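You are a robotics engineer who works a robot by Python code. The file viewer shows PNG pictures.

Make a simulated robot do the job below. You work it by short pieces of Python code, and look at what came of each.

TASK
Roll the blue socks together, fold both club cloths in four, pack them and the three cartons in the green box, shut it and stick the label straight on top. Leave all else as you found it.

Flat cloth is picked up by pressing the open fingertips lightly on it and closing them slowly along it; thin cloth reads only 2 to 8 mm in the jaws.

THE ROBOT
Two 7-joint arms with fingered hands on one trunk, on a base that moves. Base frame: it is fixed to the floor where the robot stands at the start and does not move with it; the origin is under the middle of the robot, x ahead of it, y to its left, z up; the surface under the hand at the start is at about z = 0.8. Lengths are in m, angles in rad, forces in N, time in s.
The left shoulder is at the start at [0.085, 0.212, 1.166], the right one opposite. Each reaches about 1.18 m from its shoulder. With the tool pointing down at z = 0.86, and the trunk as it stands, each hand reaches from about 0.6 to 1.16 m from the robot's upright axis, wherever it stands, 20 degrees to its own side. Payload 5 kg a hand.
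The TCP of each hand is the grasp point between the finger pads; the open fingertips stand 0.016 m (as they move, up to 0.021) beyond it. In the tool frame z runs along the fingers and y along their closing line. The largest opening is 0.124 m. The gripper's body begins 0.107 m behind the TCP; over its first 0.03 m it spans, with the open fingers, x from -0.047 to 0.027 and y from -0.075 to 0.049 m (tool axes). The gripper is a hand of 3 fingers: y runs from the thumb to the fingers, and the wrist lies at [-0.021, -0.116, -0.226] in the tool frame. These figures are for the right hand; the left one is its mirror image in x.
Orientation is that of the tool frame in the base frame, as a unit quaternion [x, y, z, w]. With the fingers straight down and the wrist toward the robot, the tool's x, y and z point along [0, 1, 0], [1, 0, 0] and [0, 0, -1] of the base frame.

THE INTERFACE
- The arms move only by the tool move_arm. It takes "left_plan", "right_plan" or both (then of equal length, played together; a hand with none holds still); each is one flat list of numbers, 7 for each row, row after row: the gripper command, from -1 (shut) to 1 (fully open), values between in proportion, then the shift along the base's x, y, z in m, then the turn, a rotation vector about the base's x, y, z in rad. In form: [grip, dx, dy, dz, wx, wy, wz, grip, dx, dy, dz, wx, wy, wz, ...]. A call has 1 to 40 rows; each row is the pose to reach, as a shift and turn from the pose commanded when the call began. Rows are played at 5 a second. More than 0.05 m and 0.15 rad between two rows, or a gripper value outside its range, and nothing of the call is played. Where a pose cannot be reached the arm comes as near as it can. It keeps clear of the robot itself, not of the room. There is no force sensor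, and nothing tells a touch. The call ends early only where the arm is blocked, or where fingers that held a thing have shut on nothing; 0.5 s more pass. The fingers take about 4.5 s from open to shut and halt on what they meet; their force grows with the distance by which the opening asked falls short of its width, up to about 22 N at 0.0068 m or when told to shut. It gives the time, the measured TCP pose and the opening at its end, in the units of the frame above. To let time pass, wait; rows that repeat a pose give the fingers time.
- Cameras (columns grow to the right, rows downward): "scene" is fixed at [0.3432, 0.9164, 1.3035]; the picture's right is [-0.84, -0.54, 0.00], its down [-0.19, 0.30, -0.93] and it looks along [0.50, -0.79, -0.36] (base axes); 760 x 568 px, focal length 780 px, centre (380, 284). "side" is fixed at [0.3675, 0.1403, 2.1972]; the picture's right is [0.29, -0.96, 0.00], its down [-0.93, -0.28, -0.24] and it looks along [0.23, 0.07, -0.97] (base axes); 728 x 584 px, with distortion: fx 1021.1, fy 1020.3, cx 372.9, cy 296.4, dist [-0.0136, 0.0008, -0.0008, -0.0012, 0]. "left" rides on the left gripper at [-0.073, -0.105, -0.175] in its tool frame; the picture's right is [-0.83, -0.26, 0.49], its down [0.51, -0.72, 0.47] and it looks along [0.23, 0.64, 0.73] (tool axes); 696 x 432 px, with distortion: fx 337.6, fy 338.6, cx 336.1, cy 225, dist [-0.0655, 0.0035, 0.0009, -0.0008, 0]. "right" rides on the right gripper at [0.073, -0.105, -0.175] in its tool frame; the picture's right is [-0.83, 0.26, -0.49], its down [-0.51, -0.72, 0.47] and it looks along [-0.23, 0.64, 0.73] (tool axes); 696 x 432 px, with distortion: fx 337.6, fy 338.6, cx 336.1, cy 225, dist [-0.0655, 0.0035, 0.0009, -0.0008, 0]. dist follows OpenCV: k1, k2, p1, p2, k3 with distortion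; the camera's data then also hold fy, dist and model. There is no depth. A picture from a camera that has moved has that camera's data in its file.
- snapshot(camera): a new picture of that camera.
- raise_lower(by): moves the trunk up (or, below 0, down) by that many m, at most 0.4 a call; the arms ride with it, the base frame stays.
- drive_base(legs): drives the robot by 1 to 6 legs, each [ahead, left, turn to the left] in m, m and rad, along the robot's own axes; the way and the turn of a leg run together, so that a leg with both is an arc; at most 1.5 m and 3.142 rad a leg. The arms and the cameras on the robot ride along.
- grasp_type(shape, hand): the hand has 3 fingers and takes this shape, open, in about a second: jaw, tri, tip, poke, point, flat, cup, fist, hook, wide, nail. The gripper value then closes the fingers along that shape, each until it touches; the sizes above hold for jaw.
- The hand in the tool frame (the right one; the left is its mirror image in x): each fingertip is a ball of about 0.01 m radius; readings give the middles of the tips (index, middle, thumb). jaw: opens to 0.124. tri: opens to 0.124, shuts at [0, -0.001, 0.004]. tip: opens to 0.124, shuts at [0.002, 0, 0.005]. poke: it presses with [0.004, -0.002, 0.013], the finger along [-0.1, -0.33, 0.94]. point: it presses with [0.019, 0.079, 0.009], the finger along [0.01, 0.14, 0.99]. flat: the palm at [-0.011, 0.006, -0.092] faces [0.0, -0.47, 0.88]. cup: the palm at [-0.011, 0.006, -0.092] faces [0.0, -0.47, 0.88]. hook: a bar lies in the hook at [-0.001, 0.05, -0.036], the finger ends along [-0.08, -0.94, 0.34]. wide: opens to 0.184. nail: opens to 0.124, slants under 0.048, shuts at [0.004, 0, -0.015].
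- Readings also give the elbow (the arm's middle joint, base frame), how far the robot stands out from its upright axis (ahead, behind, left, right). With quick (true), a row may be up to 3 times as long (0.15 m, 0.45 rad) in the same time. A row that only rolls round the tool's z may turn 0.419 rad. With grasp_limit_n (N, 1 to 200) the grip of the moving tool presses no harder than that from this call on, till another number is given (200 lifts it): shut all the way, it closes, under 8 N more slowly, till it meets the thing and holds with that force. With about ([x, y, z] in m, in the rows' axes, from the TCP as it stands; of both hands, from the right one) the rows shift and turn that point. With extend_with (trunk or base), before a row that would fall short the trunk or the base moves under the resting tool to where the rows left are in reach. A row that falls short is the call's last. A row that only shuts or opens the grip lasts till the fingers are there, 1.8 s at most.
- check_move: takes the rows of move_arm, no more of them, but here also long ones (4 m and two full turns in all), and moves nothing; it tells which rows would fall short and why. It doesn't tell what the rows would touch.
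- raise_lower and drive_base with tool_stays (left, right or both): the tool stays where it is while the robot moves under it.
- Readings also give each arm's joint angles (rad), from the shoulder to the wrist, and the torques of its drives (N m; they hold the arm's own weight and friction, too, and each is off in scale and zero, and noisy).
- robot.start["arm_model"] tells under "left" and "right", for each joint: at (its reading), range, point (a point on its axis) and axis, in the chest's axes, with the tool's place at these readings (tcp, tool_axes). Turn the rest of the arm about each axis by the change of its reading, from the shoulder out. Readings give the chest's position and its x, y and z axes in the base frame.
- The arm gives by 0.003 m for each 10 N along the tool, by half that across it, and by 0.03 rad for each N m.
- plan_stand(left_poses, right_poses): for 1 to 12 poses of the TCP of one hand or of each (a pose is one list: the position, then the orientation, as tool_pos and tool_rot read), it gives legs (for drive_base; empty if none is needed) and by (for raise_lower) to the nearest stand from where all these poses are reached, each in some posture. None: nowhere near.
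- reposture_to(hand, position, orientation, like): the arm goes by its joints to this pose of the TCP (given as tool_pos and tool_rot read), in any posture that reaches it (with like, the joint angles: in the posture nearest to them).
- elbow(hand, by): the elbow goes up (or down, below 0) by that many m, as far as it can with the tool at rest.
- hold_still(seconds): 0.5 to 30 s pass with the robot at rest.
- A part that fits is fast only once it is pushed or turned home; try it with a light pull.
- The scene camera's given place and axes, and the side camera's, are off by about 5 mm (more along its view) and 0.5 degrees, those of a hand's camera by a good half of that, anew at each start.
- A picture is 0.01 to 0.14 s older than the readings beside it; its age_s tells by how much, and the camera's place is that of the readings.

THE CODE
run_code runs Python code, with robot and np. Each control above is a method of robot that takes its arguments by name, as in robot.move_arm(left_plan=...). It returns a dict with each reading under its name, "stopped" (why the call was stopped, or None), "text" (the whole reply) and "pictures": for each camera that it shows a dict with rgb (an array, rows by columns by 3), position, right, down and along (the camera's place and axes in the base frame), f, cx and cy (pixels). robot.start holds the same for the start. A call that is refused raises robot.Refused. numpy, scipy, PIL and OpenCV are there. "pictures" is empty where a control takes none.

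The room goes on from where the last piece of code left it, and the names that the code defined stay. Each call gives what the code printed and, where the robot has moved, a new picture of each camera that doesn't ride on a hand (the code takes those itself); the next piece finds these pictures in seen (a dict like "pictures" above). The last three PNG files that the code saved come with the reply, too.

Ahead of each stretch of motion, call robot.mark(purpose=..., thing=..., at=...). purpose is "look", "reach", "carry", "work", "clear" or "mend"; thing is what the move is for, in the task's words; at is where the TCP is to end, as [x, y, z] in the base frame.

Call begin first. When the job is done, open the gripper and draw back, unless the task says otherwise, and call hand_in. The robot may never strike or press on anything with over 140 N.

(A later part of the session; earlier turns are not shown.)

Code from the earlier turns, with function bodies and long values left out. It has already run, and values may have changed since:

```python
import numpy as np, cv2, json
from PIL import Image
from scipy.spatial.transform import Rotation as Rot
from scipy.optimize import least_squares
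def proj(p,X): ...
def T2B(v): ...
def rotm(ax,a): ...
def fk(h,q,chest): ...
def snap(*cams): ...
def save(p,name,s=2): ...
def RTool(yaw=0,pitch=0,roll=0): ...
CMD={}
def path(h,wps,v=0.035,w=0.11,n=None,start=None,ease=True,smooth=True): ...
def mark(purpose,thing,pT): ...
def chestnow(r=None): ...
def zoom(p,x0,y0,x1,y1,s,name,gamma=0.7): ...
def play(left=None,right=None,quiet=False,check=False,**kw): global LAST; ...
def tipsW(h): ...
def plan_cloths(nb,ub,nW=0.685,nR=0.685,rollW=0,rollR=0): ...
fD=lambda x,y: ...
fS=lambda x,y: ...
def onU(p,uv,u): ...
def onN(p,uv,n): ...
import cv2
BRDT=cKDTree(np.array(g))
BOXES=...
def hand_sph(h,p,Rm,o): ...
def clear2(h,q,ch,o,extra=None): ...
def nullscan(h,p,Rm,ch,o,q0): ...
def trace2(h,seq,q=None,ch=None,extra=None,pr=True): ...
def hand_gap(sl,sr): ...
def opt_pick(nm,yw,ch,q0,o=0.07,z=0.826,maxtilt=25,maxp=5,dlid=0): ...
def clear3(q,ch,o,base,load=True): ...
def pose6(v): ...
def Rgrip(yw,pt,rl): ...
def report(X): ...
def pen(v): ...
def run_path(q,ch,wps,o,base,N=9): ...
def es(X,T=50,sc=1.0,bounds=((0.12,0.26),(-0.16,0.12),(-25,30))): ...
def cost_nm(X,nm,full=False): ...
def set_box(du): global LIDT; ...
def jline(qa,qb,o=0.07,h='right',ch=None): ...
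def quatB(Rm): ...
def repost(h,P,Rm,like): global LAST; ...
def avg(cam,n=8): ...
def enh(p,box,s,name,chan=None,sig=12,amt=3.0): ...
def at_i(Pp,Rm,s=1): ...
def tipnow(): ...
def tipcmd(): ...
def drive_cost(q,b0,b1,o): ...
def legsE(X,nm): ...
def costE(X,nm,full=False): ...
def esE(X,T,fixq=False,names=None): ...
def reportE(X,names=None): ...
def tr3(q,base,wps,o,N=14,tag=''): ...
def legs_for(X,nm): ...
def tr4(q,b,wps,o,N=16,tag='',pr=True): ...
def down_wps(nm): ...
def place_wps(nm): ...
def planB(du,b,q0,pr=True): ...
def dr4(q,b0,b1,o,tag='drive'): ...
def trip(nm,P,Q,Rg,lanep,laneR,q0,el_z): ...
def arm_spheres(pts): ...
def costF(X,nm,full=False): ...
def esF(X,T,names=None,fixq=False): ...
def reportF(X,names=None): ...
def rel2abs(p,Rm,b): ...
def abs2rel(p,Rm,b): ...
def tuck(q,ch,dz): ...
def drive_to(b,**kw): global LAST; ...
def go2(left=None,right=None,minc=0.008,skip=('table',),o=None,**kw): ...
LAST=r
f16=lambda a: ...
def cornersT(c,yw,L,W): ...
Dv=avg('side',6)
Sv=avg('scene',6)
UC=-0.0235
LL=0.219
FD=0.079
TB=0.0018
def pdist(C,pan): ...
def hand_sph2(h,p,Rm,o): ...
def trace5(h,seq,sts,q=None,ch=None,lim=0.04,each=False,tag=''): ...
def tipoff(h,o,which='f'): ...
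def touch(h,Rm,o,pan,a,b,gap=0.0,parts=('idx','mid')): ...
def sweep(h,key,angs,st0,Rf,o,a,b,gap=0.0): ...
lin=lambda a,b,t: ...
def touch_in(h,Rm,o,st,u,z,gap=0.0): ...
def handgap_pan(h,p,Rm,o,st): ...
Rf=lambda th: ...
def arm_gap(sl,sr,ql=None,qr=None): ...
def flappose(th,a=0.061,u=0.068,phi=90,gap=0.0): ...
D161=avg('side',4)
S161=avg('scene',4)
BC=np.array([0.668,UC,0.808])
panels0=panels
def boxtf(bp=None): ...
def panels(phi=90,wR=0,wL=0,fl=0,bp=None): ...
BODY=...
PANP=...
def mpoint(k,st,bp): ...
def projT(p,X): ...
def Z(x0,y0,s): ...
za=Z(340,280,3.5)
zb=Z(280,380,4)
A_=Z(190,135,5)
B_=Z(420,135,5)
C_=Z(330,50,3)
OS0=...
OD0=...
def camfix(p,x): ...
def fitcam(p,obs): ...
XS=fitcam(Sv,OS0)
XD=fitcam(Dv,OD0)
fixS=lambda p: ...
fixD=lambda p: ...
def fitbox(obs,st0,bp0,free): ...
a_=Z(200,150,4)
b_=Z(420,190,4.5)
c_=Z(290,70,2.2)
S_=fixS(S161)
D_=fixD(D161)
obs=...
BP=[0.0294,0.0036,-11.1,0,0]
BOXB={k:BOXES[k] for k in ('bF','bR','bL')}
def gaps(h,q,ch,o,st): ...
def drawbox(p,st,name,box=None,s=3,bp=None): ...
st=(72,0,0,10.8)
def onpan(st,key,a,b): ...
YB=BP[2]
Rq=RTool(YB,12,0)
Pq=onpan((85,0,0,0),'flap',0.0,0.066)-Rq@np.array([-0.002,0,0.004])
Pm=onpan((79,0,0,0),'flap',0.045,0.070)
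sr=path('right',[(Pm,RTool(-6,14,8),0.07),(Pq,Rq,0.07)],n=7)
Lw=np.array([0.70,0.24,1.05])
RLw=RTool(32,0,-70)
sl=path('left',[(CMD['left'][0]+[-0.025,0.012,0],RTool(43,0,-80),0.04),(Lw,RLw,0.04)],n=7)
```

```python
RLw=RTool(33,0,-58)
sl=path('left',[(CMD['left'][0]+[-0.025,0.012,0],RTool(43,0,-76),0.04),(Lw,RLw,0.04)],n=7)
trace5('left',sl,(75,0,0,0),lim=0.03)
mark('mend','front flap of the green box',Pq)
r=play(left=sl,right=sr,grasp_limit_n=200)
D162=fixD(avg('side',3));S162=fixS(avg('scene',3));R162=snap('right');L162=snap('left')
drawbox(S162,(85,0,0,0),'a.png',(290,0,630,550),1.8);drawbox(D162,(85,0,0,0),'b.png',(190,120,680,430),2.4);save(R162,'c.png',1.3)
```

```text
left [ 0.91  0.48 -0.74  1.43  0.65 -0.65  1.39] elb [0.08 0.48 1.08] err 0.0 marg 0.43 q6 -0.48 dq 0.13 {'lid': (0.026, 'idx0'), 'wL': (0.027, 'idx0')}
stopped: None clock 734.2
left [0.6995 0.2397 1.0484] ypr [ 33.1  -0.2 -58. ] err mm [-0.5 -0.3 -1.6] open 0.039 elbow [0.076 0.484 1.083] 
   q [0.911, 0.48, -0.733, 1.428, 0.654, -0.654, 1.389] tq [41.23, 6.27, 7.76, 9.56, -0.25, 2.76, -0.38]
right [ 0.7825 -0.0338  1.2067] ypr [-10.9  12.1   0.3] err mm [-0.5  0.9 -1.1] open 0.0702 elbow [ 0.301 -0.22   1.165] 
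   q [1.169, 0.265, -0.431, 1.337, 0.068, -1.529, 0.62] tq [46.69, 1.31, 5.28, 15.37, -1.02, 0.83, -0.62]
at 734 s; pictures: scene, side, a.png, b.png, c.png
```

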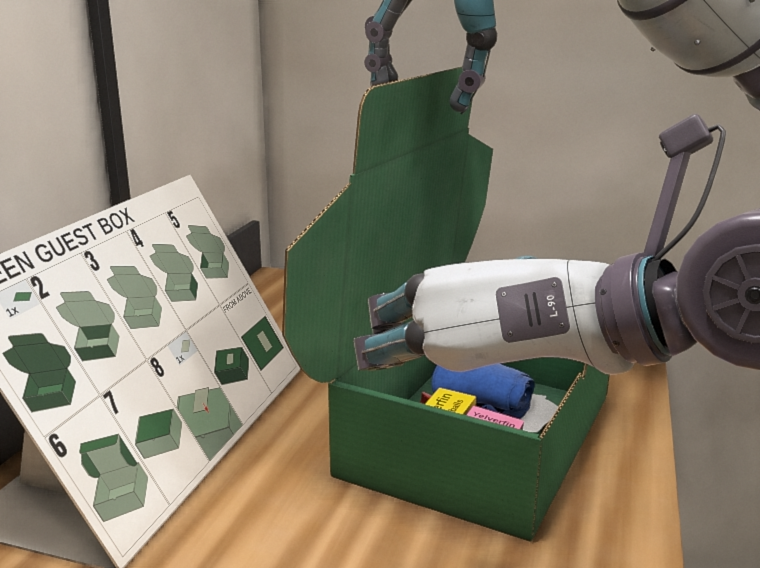

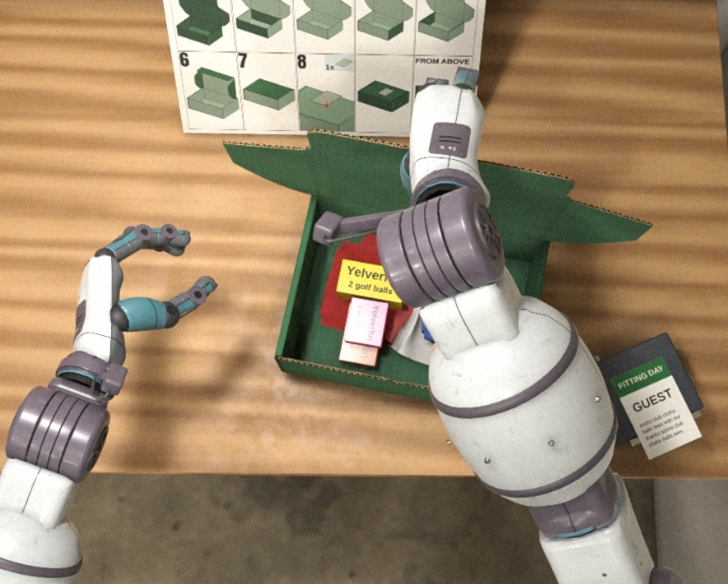

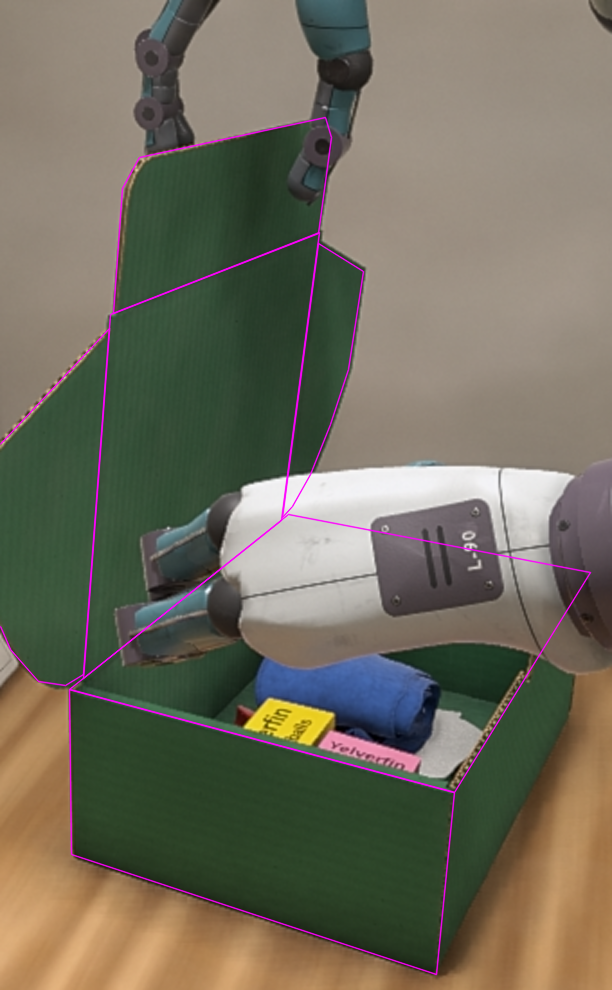

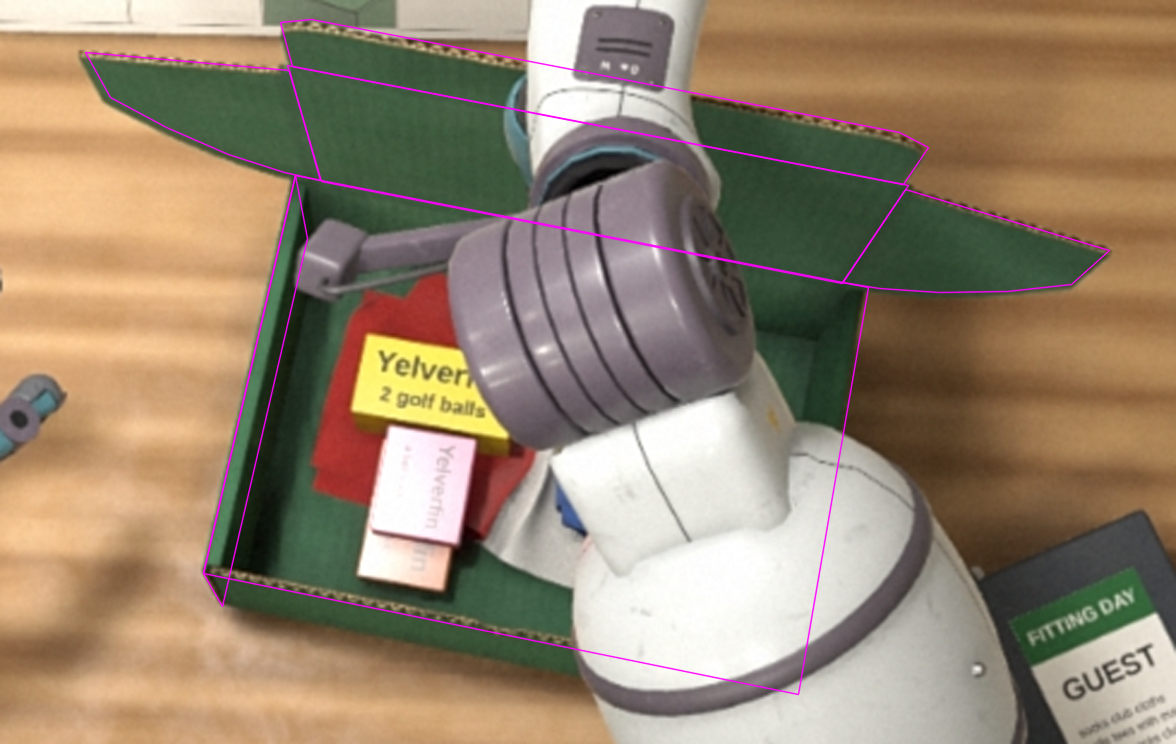

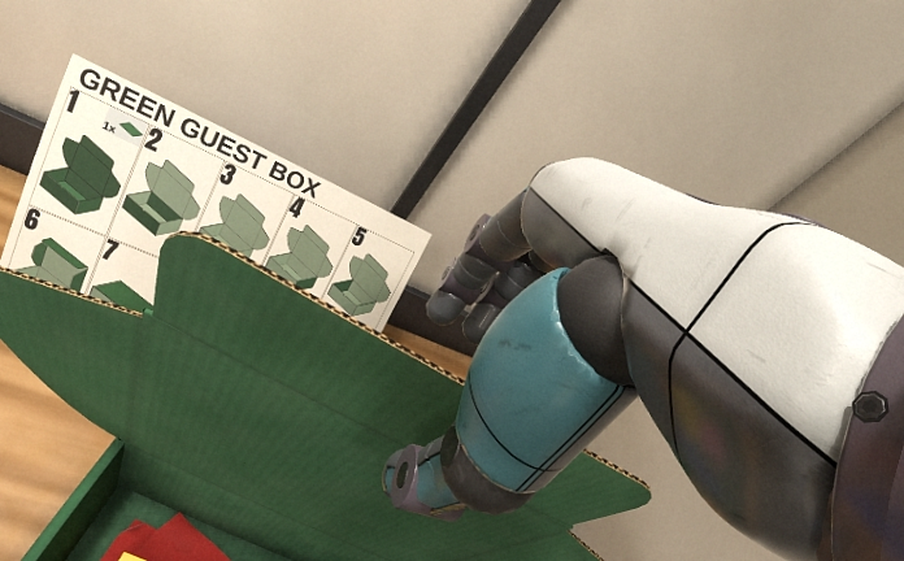

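```python
def drawtips(p,name,box,s=5,hs=('right',)):
    im=np.clip(p['rgb'],0,255).astype(np.uint8);x0,y0,x1,y1=box
    im=cv2.resize(im[y0:y1,x0:x1],None,fx=s,fy=s,interpolation=cv2.INTER_CUBIC)
    for h in hs:
        for X_ in tipsW(h):
            uv=(projT(p,X_)-[x0,y0]+0.5)*s;rad=0.0105*p['f']/np.linalg.norm(T2B(X_)-np.array(p['position']))*s
            cv2.circle(im,tuple(uv.astype(int)),int(rad),(255,255,0),1,cv2.LINE_AA)
    Image.fromarray(im).save(name)
drawtips(S162,'a.png',(340,30,510,150))
drawbox(R162,(85,0,0,1),'b.png',None,1.6)
print(tipsW('right'));O,e1,e2,m,P=panels(85,0,0,1)['flap'];print([(np.round((t-O)@e1,4),np.round((t-O)@e2,4),np.round((t-O)@m,4)) for t in tipsW('right')])
```

```text
[array([ 0.8273, -0.0332,  1.2113]), array([ 0.8236, -0.0576,  1.2117]), array([ 0.7388, -0.0257,  1.1937])]
[(np.float64(0.012), np.float64(0.0689), np.float64(0.044)), (np.float64(-0.0127), np.float64(0.0692), np.float64(0.0452)), (np.float64(0.0023), np.float64(0.0606), np.float64(-0.0456))]
at 734 s; pictures: a.png, b.png
```

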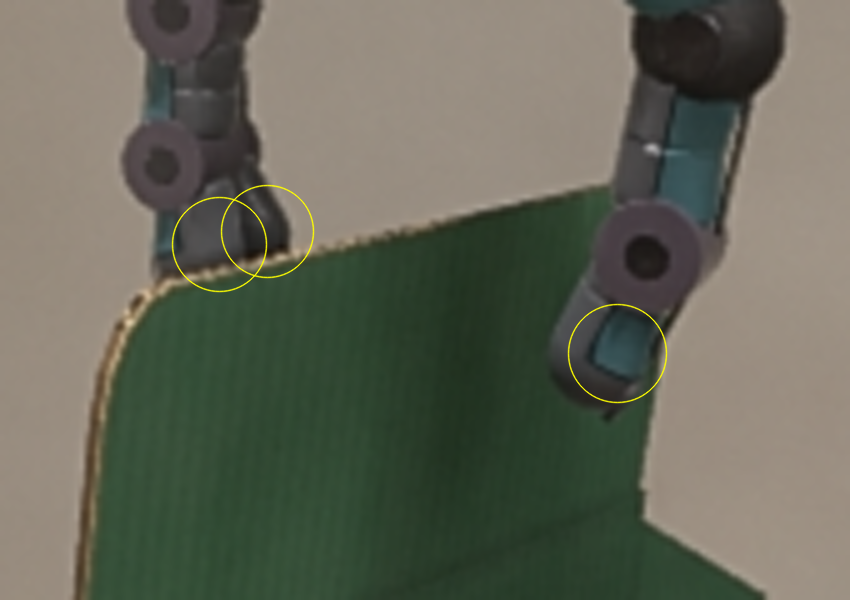

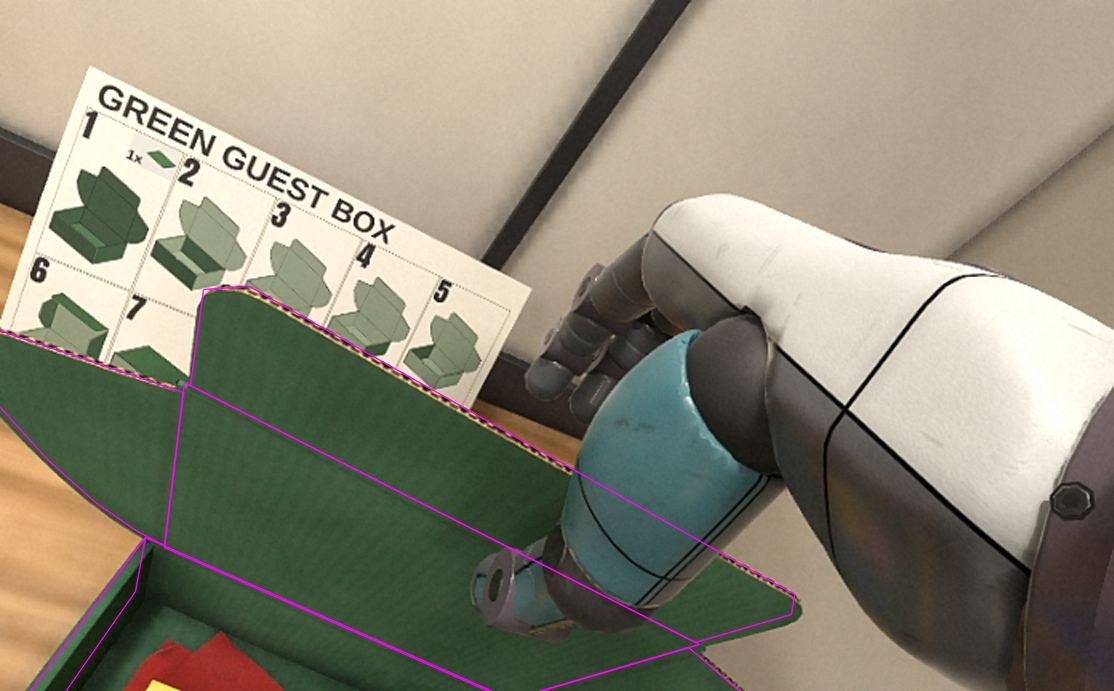

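```python
def pinchflap(th,phi,pitch,a=0.063,o=0.0):
    Rm=RTool(YB,pitch,0);return (onpan((phi,0,0,th),'flap',0.0,a)-Rm@np.array([-0.002,0,0.0045]),Rm,o)
ths=[1,7,14,22,30,38,46,54,62,70,78,84];pit=[12,18,24,30,36,42,48,53,58,63,67,70];phs=[85,84,84,85,85,86,86,87,87,88,88,88]
sP=[pinchflap(t,f,p_) for t,f,p_ in zip(ths,phs,pit)]
q=trace5('right',[(a,b_,0.0035) for a,b_,c in sP],[(f,0,0,t) for t,f in zip(ths,phs)],lim=0.05,each=True)
Rf2=lambda th:RTool(YB,np.interp(th,[80,120],[70,62]),0)
sF2,stF2=sweep('right','flap',np.linspace(84,122,5),(88,0,0,0),Rf2,0.05,0.0,0.062)
trace5('right',sF2,stF2,q,lim=0.06,each=True)
print(arm_gap([CMD['left']]*len(sP),sP))
```

```text
[85  0  0  1] [ 0.782 -0.034  1.205] {'flap': (0.0, 'idx0')}
      [84  0  0  7] [ 0.77  -0.032  1.203] {'flap': (0.0, 'idx0')}
      [84  0  0 14] [ 0.763 -0.031  1.201] {'flap': (0.0, 'idx0')}
      [85  0  0 22] [ 0.759 -0.03   1.198] {'flap': (0.0, 'idx0')}
      [85  0  0 30] [ 0.751 -0.028  1.193] {'flap': (0.0, 'idx0')}
      [86  0  0 38] [ 0.749 -0.028  1.189] {'flap': (0.0, 'idx0')}
      [86  0  0 46] [ 0.743 -0.027  1.182] {'flap': (0.0, 'idx0')}
      [87  0  0 54] [ 0.742 -0.027  1.176] {'flap': (0.0, 'mid0')}
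      [87  0  0 62] [ 0.737 -0.026  1.168] {'flap': (0.0, 'mid0')}
      [88  0  0 70] [ 0.738 -0.026  1.16 ] {'flap': (0.0, 'mid0')}
      [88  0  0 78] [ 0.736 -0.025  1.152] {'lid': (0.05, 'mid0'), 'flap': (0.0, 'mid0')}
      [88  0  0 84] [ 0.735 -0.025  1.145] {'lid': (0.049, 'mid0'), 'flap': (0.0, 'mid0')}
   right [ 0.72  0.38 -0.63  1.6  -1.09 -0.96  1.42] elb [ 0.17 -0.29  1.02] err 0.0 marg 0.47 q6 -0.96 dq 0.14 {'lid': (0.049, 'mid0'), 'flap': (0.0, 'mid0')}
      [88.  0.  0. 84.] [ 0.725 -0.022  1.123] {'lid': (0.051, 'mid0'), 'flap': (0.0, 'mid0')}
      [88.  0.  0. 94.] [ 0.722 -0.021  1.114] {'lid': (0.051, 'mid0'), 'flap': (0.0, 'idx0')}
      [ 88.   0.   0. 103.] [ 0.721 -0.021  1.104] {'lid': (0.051, 'mid0'), 'flap': (0.0, 'mid0')}
      [ 88.   0.   0. 112.] [ 0.721 -0.021  1.094] {'lid': (0.05, 'mid0'), 'flap': (0.0, 'mid0')}
      [ 88.   0.   0. 122.] [ 0.724 -0.021  1.085] {'lid': (0.047, 'mid0'), 'flap': (0.0, 'mid0')}
   right [ 0.68  0.37 -0.63  1.6  -0.97 -0.98  1.36] elb [ 0.15 -0.29  1.  ] err 0.0002 marg 0.77 q6 -0.97 dq 0.04 {'lid': (0.047, 'mid0'), 'flap': (0.0, 'idx0')}
0.141
at 734 s; pictures: none, as the robot has not moved
```

```python
mark('work','front flap of the green box',sP[-1][0])
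P1=sP[0]
r=play(right=[(P1[0],P1[1],0.06),(P1[0],P1[1],0.0),(P1[0],P1[1],0.0)],quiet=True)
print(r['right_opening'])
if r['right_opening']>0.008:
    r=play(right=[(P1[0],P1[1],0.0)]*2,quiet=True);print(r['right_opening'])
r=play(right=sP[1:6])
S163=fixS(avg('scene',2));drawbox(S163,(86,0,0,38),'a.png',(270,0,630,550),1.8);L163=snap('left');save(L163,'b.png',1.3)
```

```text
0.0
stopped: None clock 740.1
left [0.6983 0.2402 1.0488] ypr [ 33.1  -0.2 -58. ] err mm [-1.7  0.2 -1.2] open 0.039 elbow [0.076 0.484 1.084] 
   q [0.911, 0.48, -0.735, 1.426, 0.654, -0.653, 1.388] tq [40.07, 6.25, 7.66, 10.85, -0.08, 2.64, -0.23]
right [ 0.7454 -0.0271  1.1952] ypr [-10.9  42.1  -0. ] err mm [-3.5  0.8  6.6] open 0.0 elbow [ 0.233 -0.277  1.073] 
   q [0.909, 0.367, -0.55, 1.672, -0.346, -1.239, 0.883] tq [31.4, 3.69, 5.09, 10.25, 0.05, -0.35, -0.84]
at 740 s; pictures: scene, side, a.png, b.png
```

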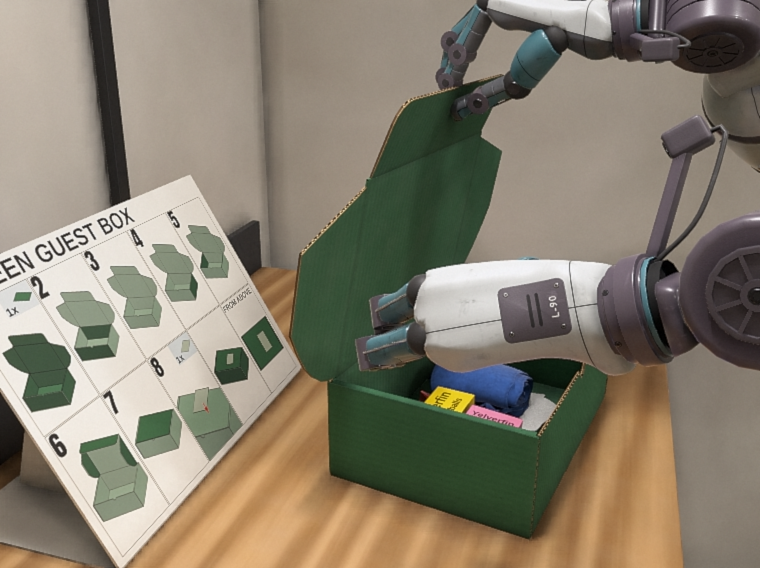

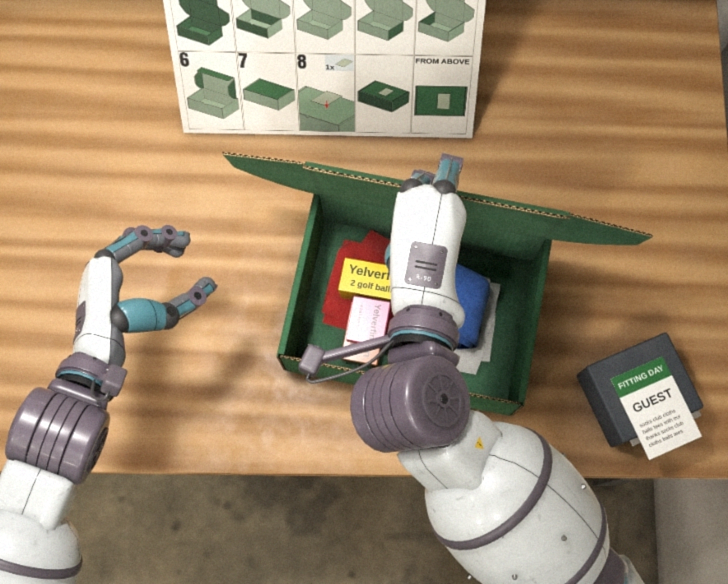

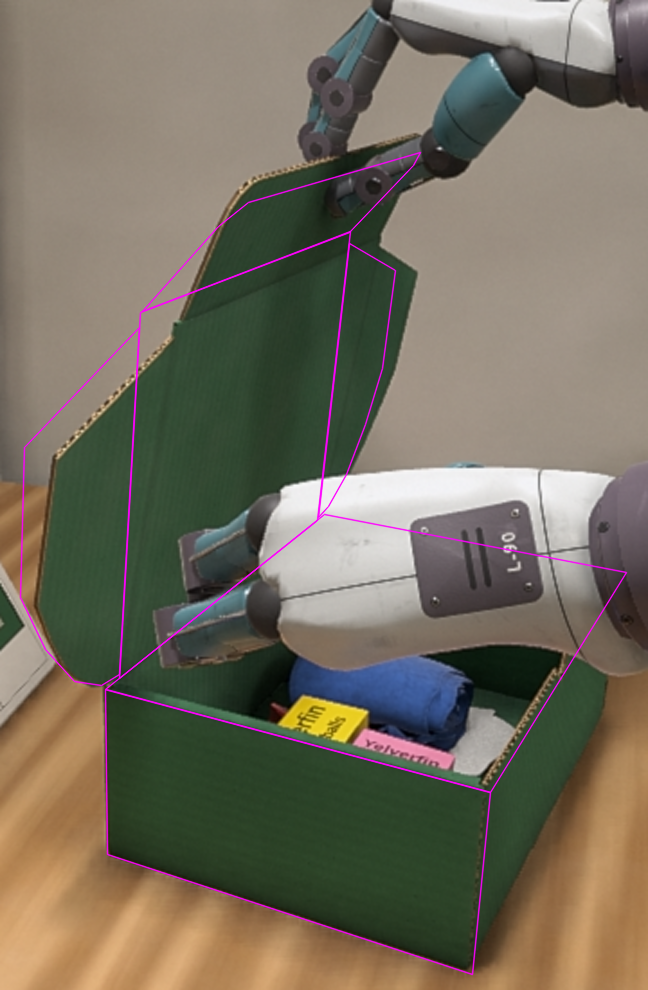

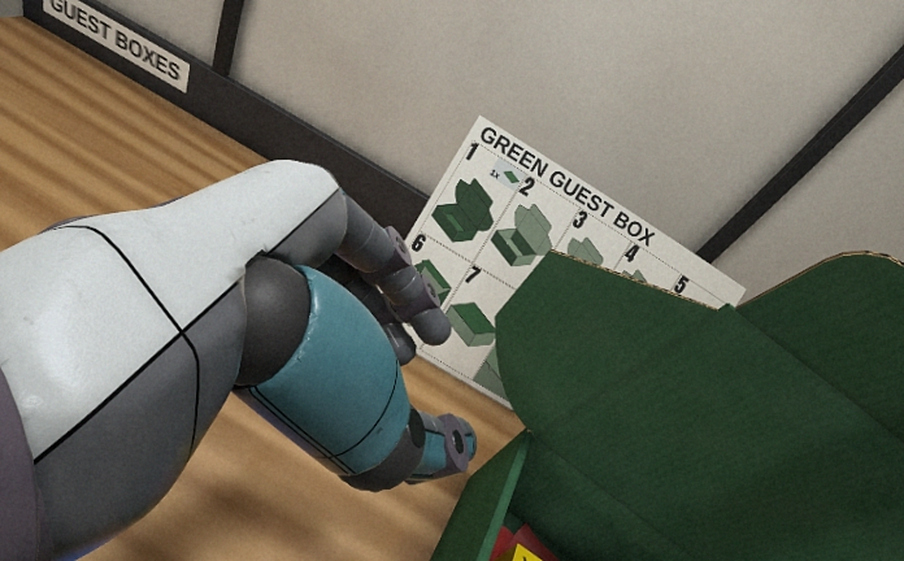

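```python
S163=fixS(avg('scene',3));D163=fixD(avg('side',3));R163=snap('right')
drawtips(S163,'a.png',(340,20,540,200),5);zoom(D163,210,130,670,270,2.6,'b.png',0.8);save(R163,'c.png',1.5)
print(LAST['right_fingertips'],tipsW('right'))
```

```text
[[0.0043, 0.0066, 0.0048], [-0.0153, 0.0071, 0.0055], [-0.0026, -0.011, 0.0029]] [array([ 0.7542, -0.0245,  1.1961]), array([ 0.7513, -0.0439,  1.1959]), array([ 0.7388, -0.0285,  1.1857])]
at 740 s; pictures: a.png, b.png, c.png
```

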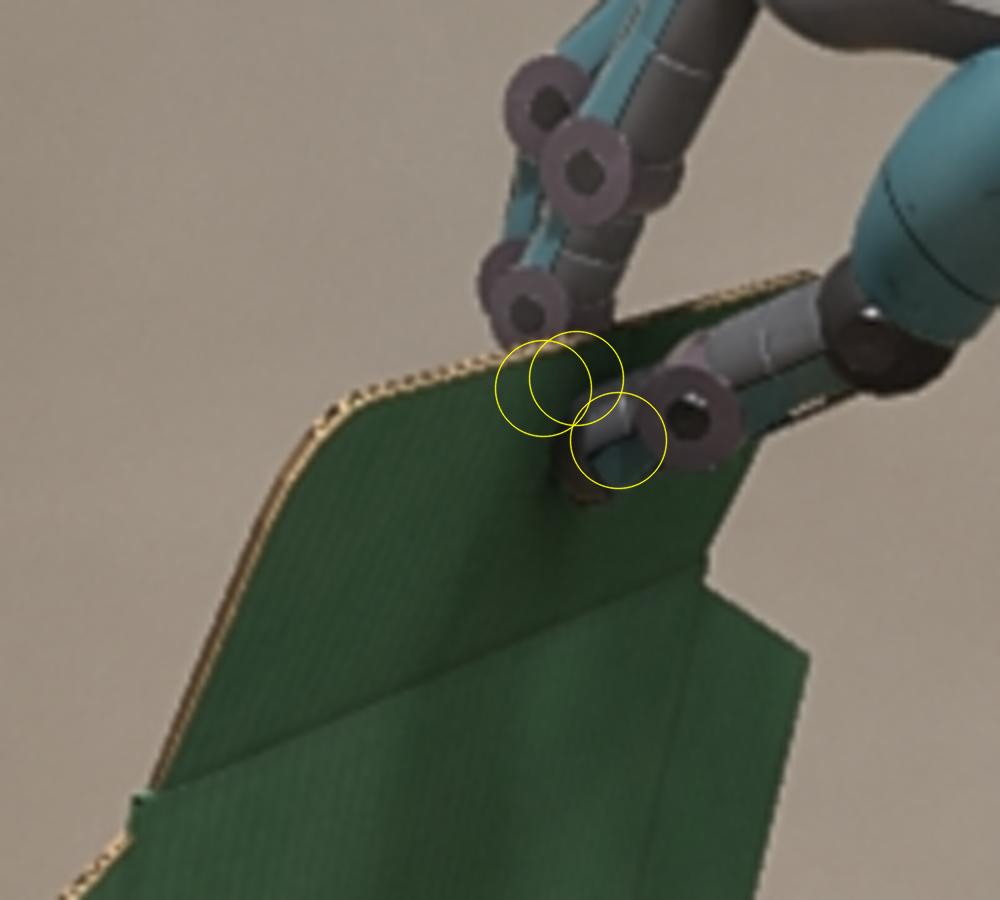

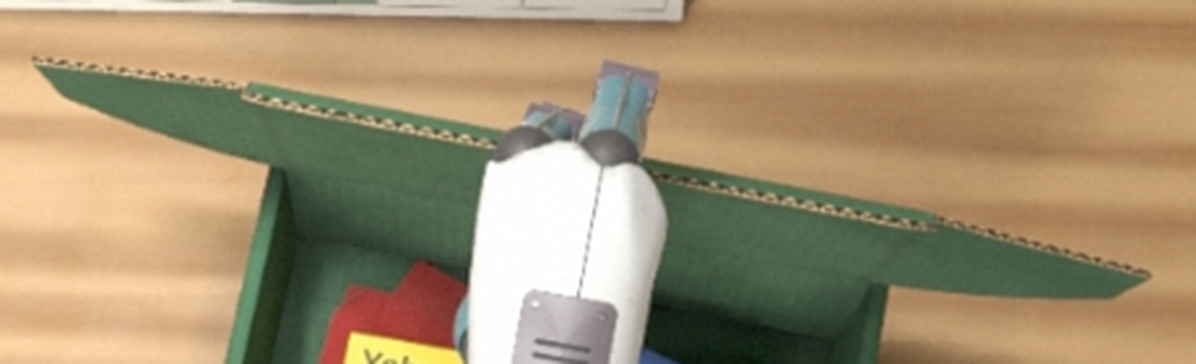

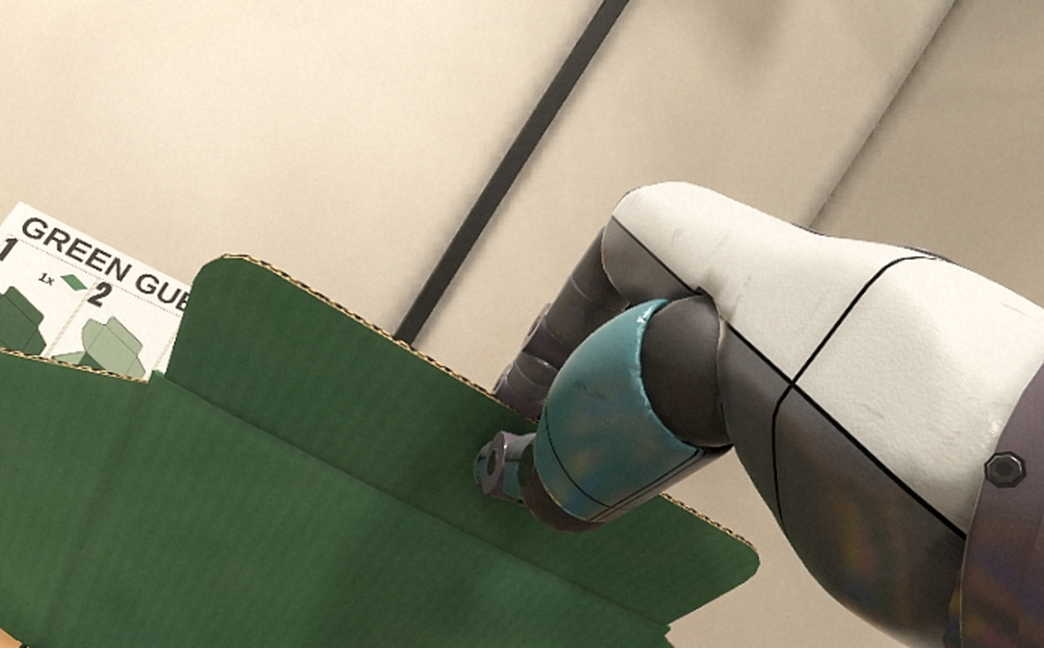

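```python
a_=Z(340,20,5);b_=Z(210,130,2.6);c_=Z(270,0,1.8)
obs=[(S163,'FLt',c_(484,788)),(S163,'FLb',c_(472,970)),(S163,'BLt',c_(105,686)),(S163,'BLb',c_(108,855)),(S163,'wLt',c_(53,458)),(S163,'cL',a_(135,797)),(S163,'fL',a_(360,395)),(S163,'wRt',a_(808,657)),(S163,'fR',a_(806,272)),
(D163,'wLt',b_(33,60)),(D163,'cL',b_(248,84)),(D163,'wRt',b_(1150,274)),(D163,'cR',b_(936,216)),(D163,'BLt',b_(271,167)),(D163,'BRt',b_(888,287)),(R163,'cL',np.array([152,371])/1.5),(R163,'fL',np.array([238,256])/1.5),(R163,'cR',np.array([670,628])/1.5)]
st,bp=fitbox(obs,(80,0,0,12),BP,['phi','fl','dn','du','yaw','tilt','dz'])
O,e1,e2,m,P=panels(*st,bp=bp)['flap'];print([np.round([(t-O)@e1,(t-O)@e2,(t-O)@m],4) for t in tipsW('right')])
```

```text
{'phi': 79.8542, 'wR': 0.0, 'wL': 0.0, 'fl': 14.118, 'dn': 0.0293, 'du': 0.0025, 'yaw': -11.1966, 'tilt': 0.2938, 'dz': 0.0012}
  res {'FLt': [2.6, 0.0], 'FLb': [-0.0, -0.1], 'BLt': [-0.2, -1.7], 'BLb': [-0.1, -1.9], 'wLt': [1.2, -0.1], 'cL': [-1.0, 0.3], 'fL': [1.5, 0.5], 'wRt': [-1.0, 1.2], 'fR': [4.2, 0.1], 'cR': [-4.8, -1.1], 'BRt': [1.2, -0.9]}
[array([0.0077, 0.0623, 0.0068]), array([-0.0119,  0.0618,  0.0076]), array([ 0.0007,  0.0587, -0.0105])]
at 740 s; pictures: none, as the robot has not moved
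```

```python
r=play(right=[pinchflap(46,87,46,0.0605),pinchflap(54,88,51,0.0605),pinchflap(62,88,56,0.0605)])
S164=fixS(avg('scene',2));drawbox(S164,(88,0,0,62),'a.png',(270,0,630,550),1.8)
```

```text
stopped: None clock 741.3
left [0.699  0.2402 1.0495] ypr [ 33.   -0.  -57.9] err mm [-1.   0.2 -0.5] open 0.039 elbow [0.076 0.484 1.084] 
   q [0.911, 0.48, -0.735, 1.424, 0.654, -0.653, 1.388] tq [40.03, 7.02, 7.28, 9.87, -0.18, 2.68, -0.29]
right [ 0.7398 -0.0264  1.1749] ypr [-10.8  56.5  -0.1] err mm [-3.9  0.6  7. ] open 0.0 elbow [ 0.2   -0.295  1.042] 
   q [0.806, 0.394, -0.604, 1.677, -0.67, -1.065, 1.11] tq [29.95, 4.65, 5.85, 10.45, 0.29, -0.91, -0.88]
at 741 s; pictures: scene, side, a.png
```

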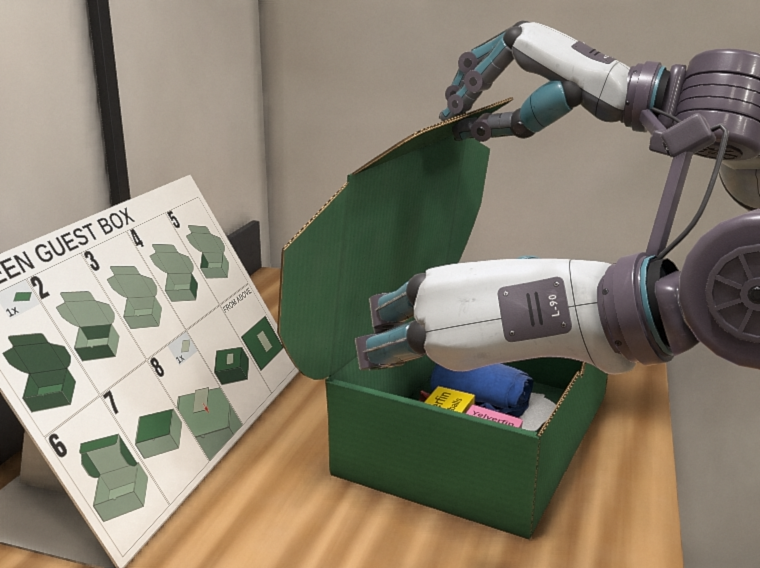

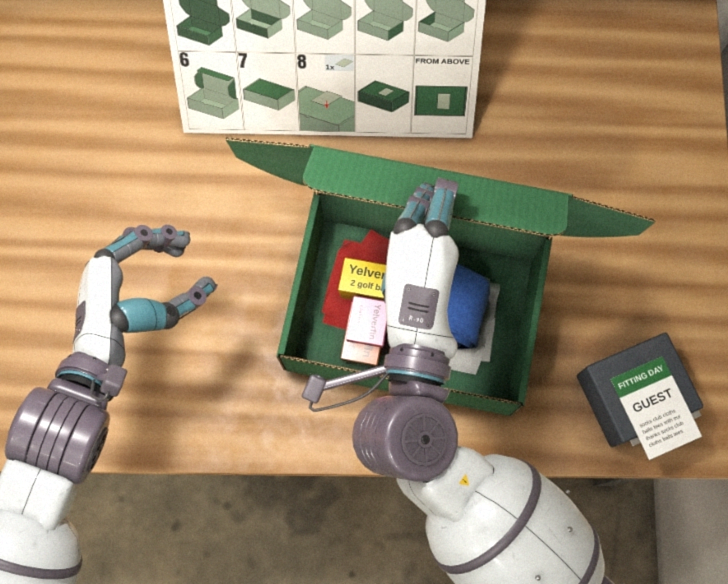

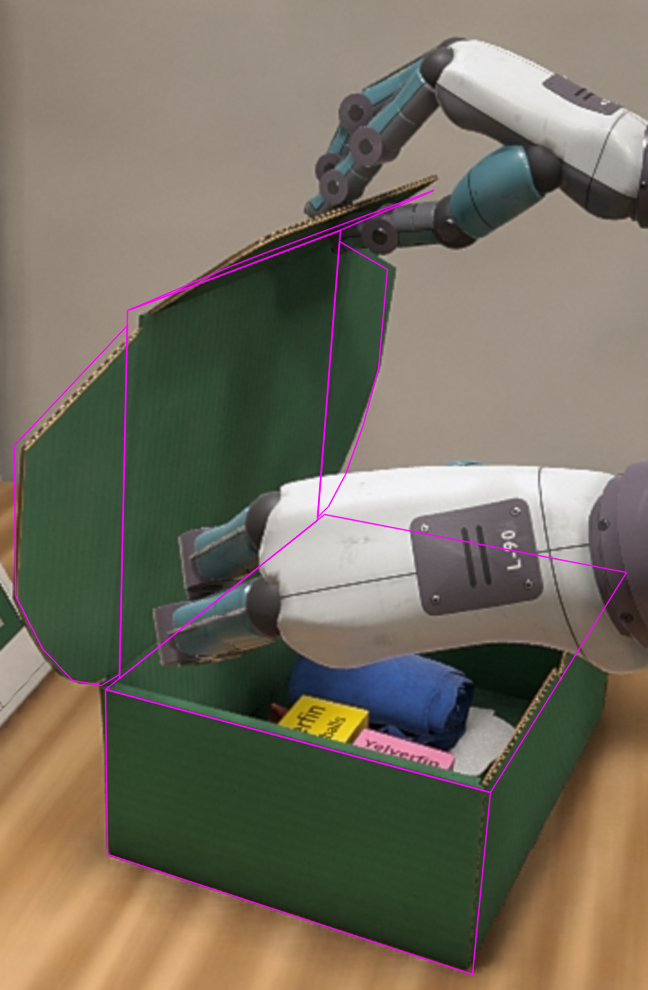

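```python
sP2=[pinchflap(70,88,63,0.0605),pinchflap(78,88,69,0.0605),pinchflap(86,89,74,0.0605),pinchflap(93,89,78,0.0605)]
trace5('right',[(a,b_,0.0035) for a,b_,c in sP2],[(88,0,0,t) for t in (70,78,86,93)],lim=0.06)
r=play(right=sP2)
S165=fixS(avg('scene',2));drawbox(S165,(89,0,0,88),'a.png',(270,0,630,550),1.8)
```

```text
right [ 0.72  0.39 -0.68  1.5  -1.33 -0.95  1.65] elb [ 0.17 -0.29  1.02] err 0.0001 marg 0.79 q6 -0.94 dq 0.19 {'lid': (0.043, 'idx0'), 'flap': (-0.001, 'thb0')}
stopped: None clock 742.7
left [0.6995 0.2401 1.0499] ypr [ 33.   -0.  -57.9] err mm [-0.5  0.1 -0.1] open 0.039 elbow [0.076 0.484 1.084] 
   q [0.911, 0.48, -0.735, 1.424, 0.656, -0.653, 1.388] tq [39.64, 6.31, 7.98, 9.51, -0.21, 2.71, -0.33]
right [ 0.7384 -0.0265  1.1418] ypr [-10.8  78.7   0. ] err mm [-2.5 -0.1  6.1] open 0.0 elbow [ 0.17  -0.297  1.017] 
   q [0.723, 0.391, -0.677, 1.513, -1.335, -0.953, 1.655] tq [30.12, 3.36, 5.83, 12.66, 0.15, -0.73, -0.84]
at 743 s; pictures: scene, side, a.png
```

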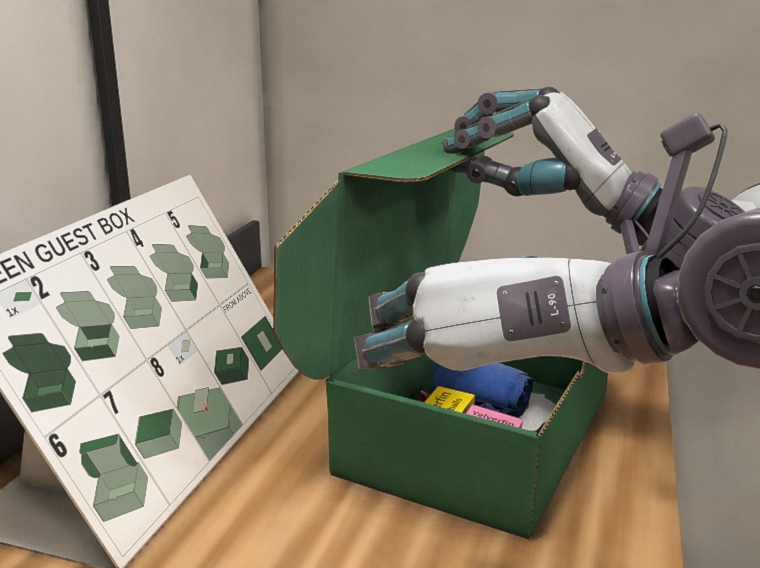

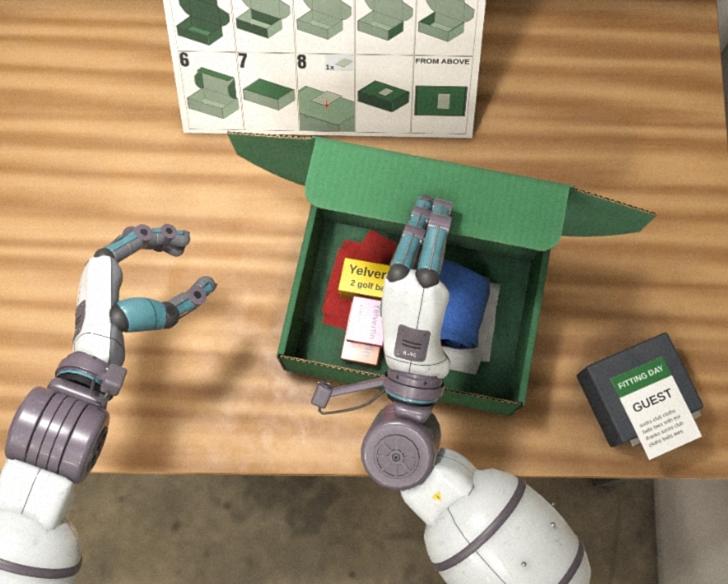

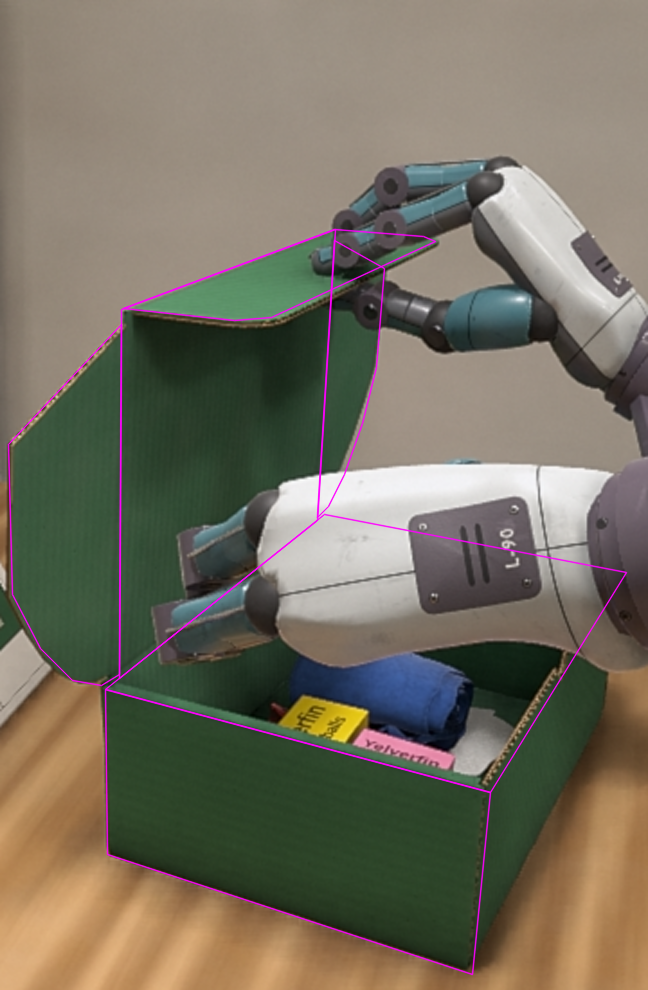

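```python
mark('clear','front flap of the green box',CMD['right'][0]+[-0.01,0,0.02])
Pc,Rc_,_=CMD['right']
r=play(right=[(Pc+[0,0,0.006],Rc_,0.02),(Pc+[-0.002,0,0.012],Rc_,0.04),(Pc+[-0.003,0,0.016],Rc_,0.07),(Pc+[-0.003,0,0.016],Rc_,0.075)])
S166=fixS(avg('scene',3));D166=fixD(avg('side',3));drawbox(S166,(87,0,0,75),'a.png',(270,40,630,400),2.6);drawbox(D166,(87,0,0,75),'b.png',(200,110,680,430),2.2)
```

```text
stopped: None clock 745.7
left [0.6998 0.2403 1.0486] ypr [ 33.1  -0.2 -58. ] err mm [-0.2  0.3 -1.4] open 0.039 elbow [0.076 0.484 1.084] 
   q [0.911, 0.48, -0.735, 1.424, 0.656, -0.653, 1.388] tq [39.79, 6.11, 7.89, 10.92, -0.28, 2.66, -0.28]
right [ 0.7378 -0.0263  1.1516] ypr [-11.  78.   0.] err mm [-0.1  0.1 -0.1] open 0.0741 elbow [ 0.171 -0.296  1.017] 
   q [0.724, 0.389, -0.663, 1.536, -1.302, -0.948, 1.611] tq [36.32, 3.92, 7.68, 16.58, -1.58, -0.63, -0.65]
at 746 s; pictures: scene, side, a.png, b.png
```

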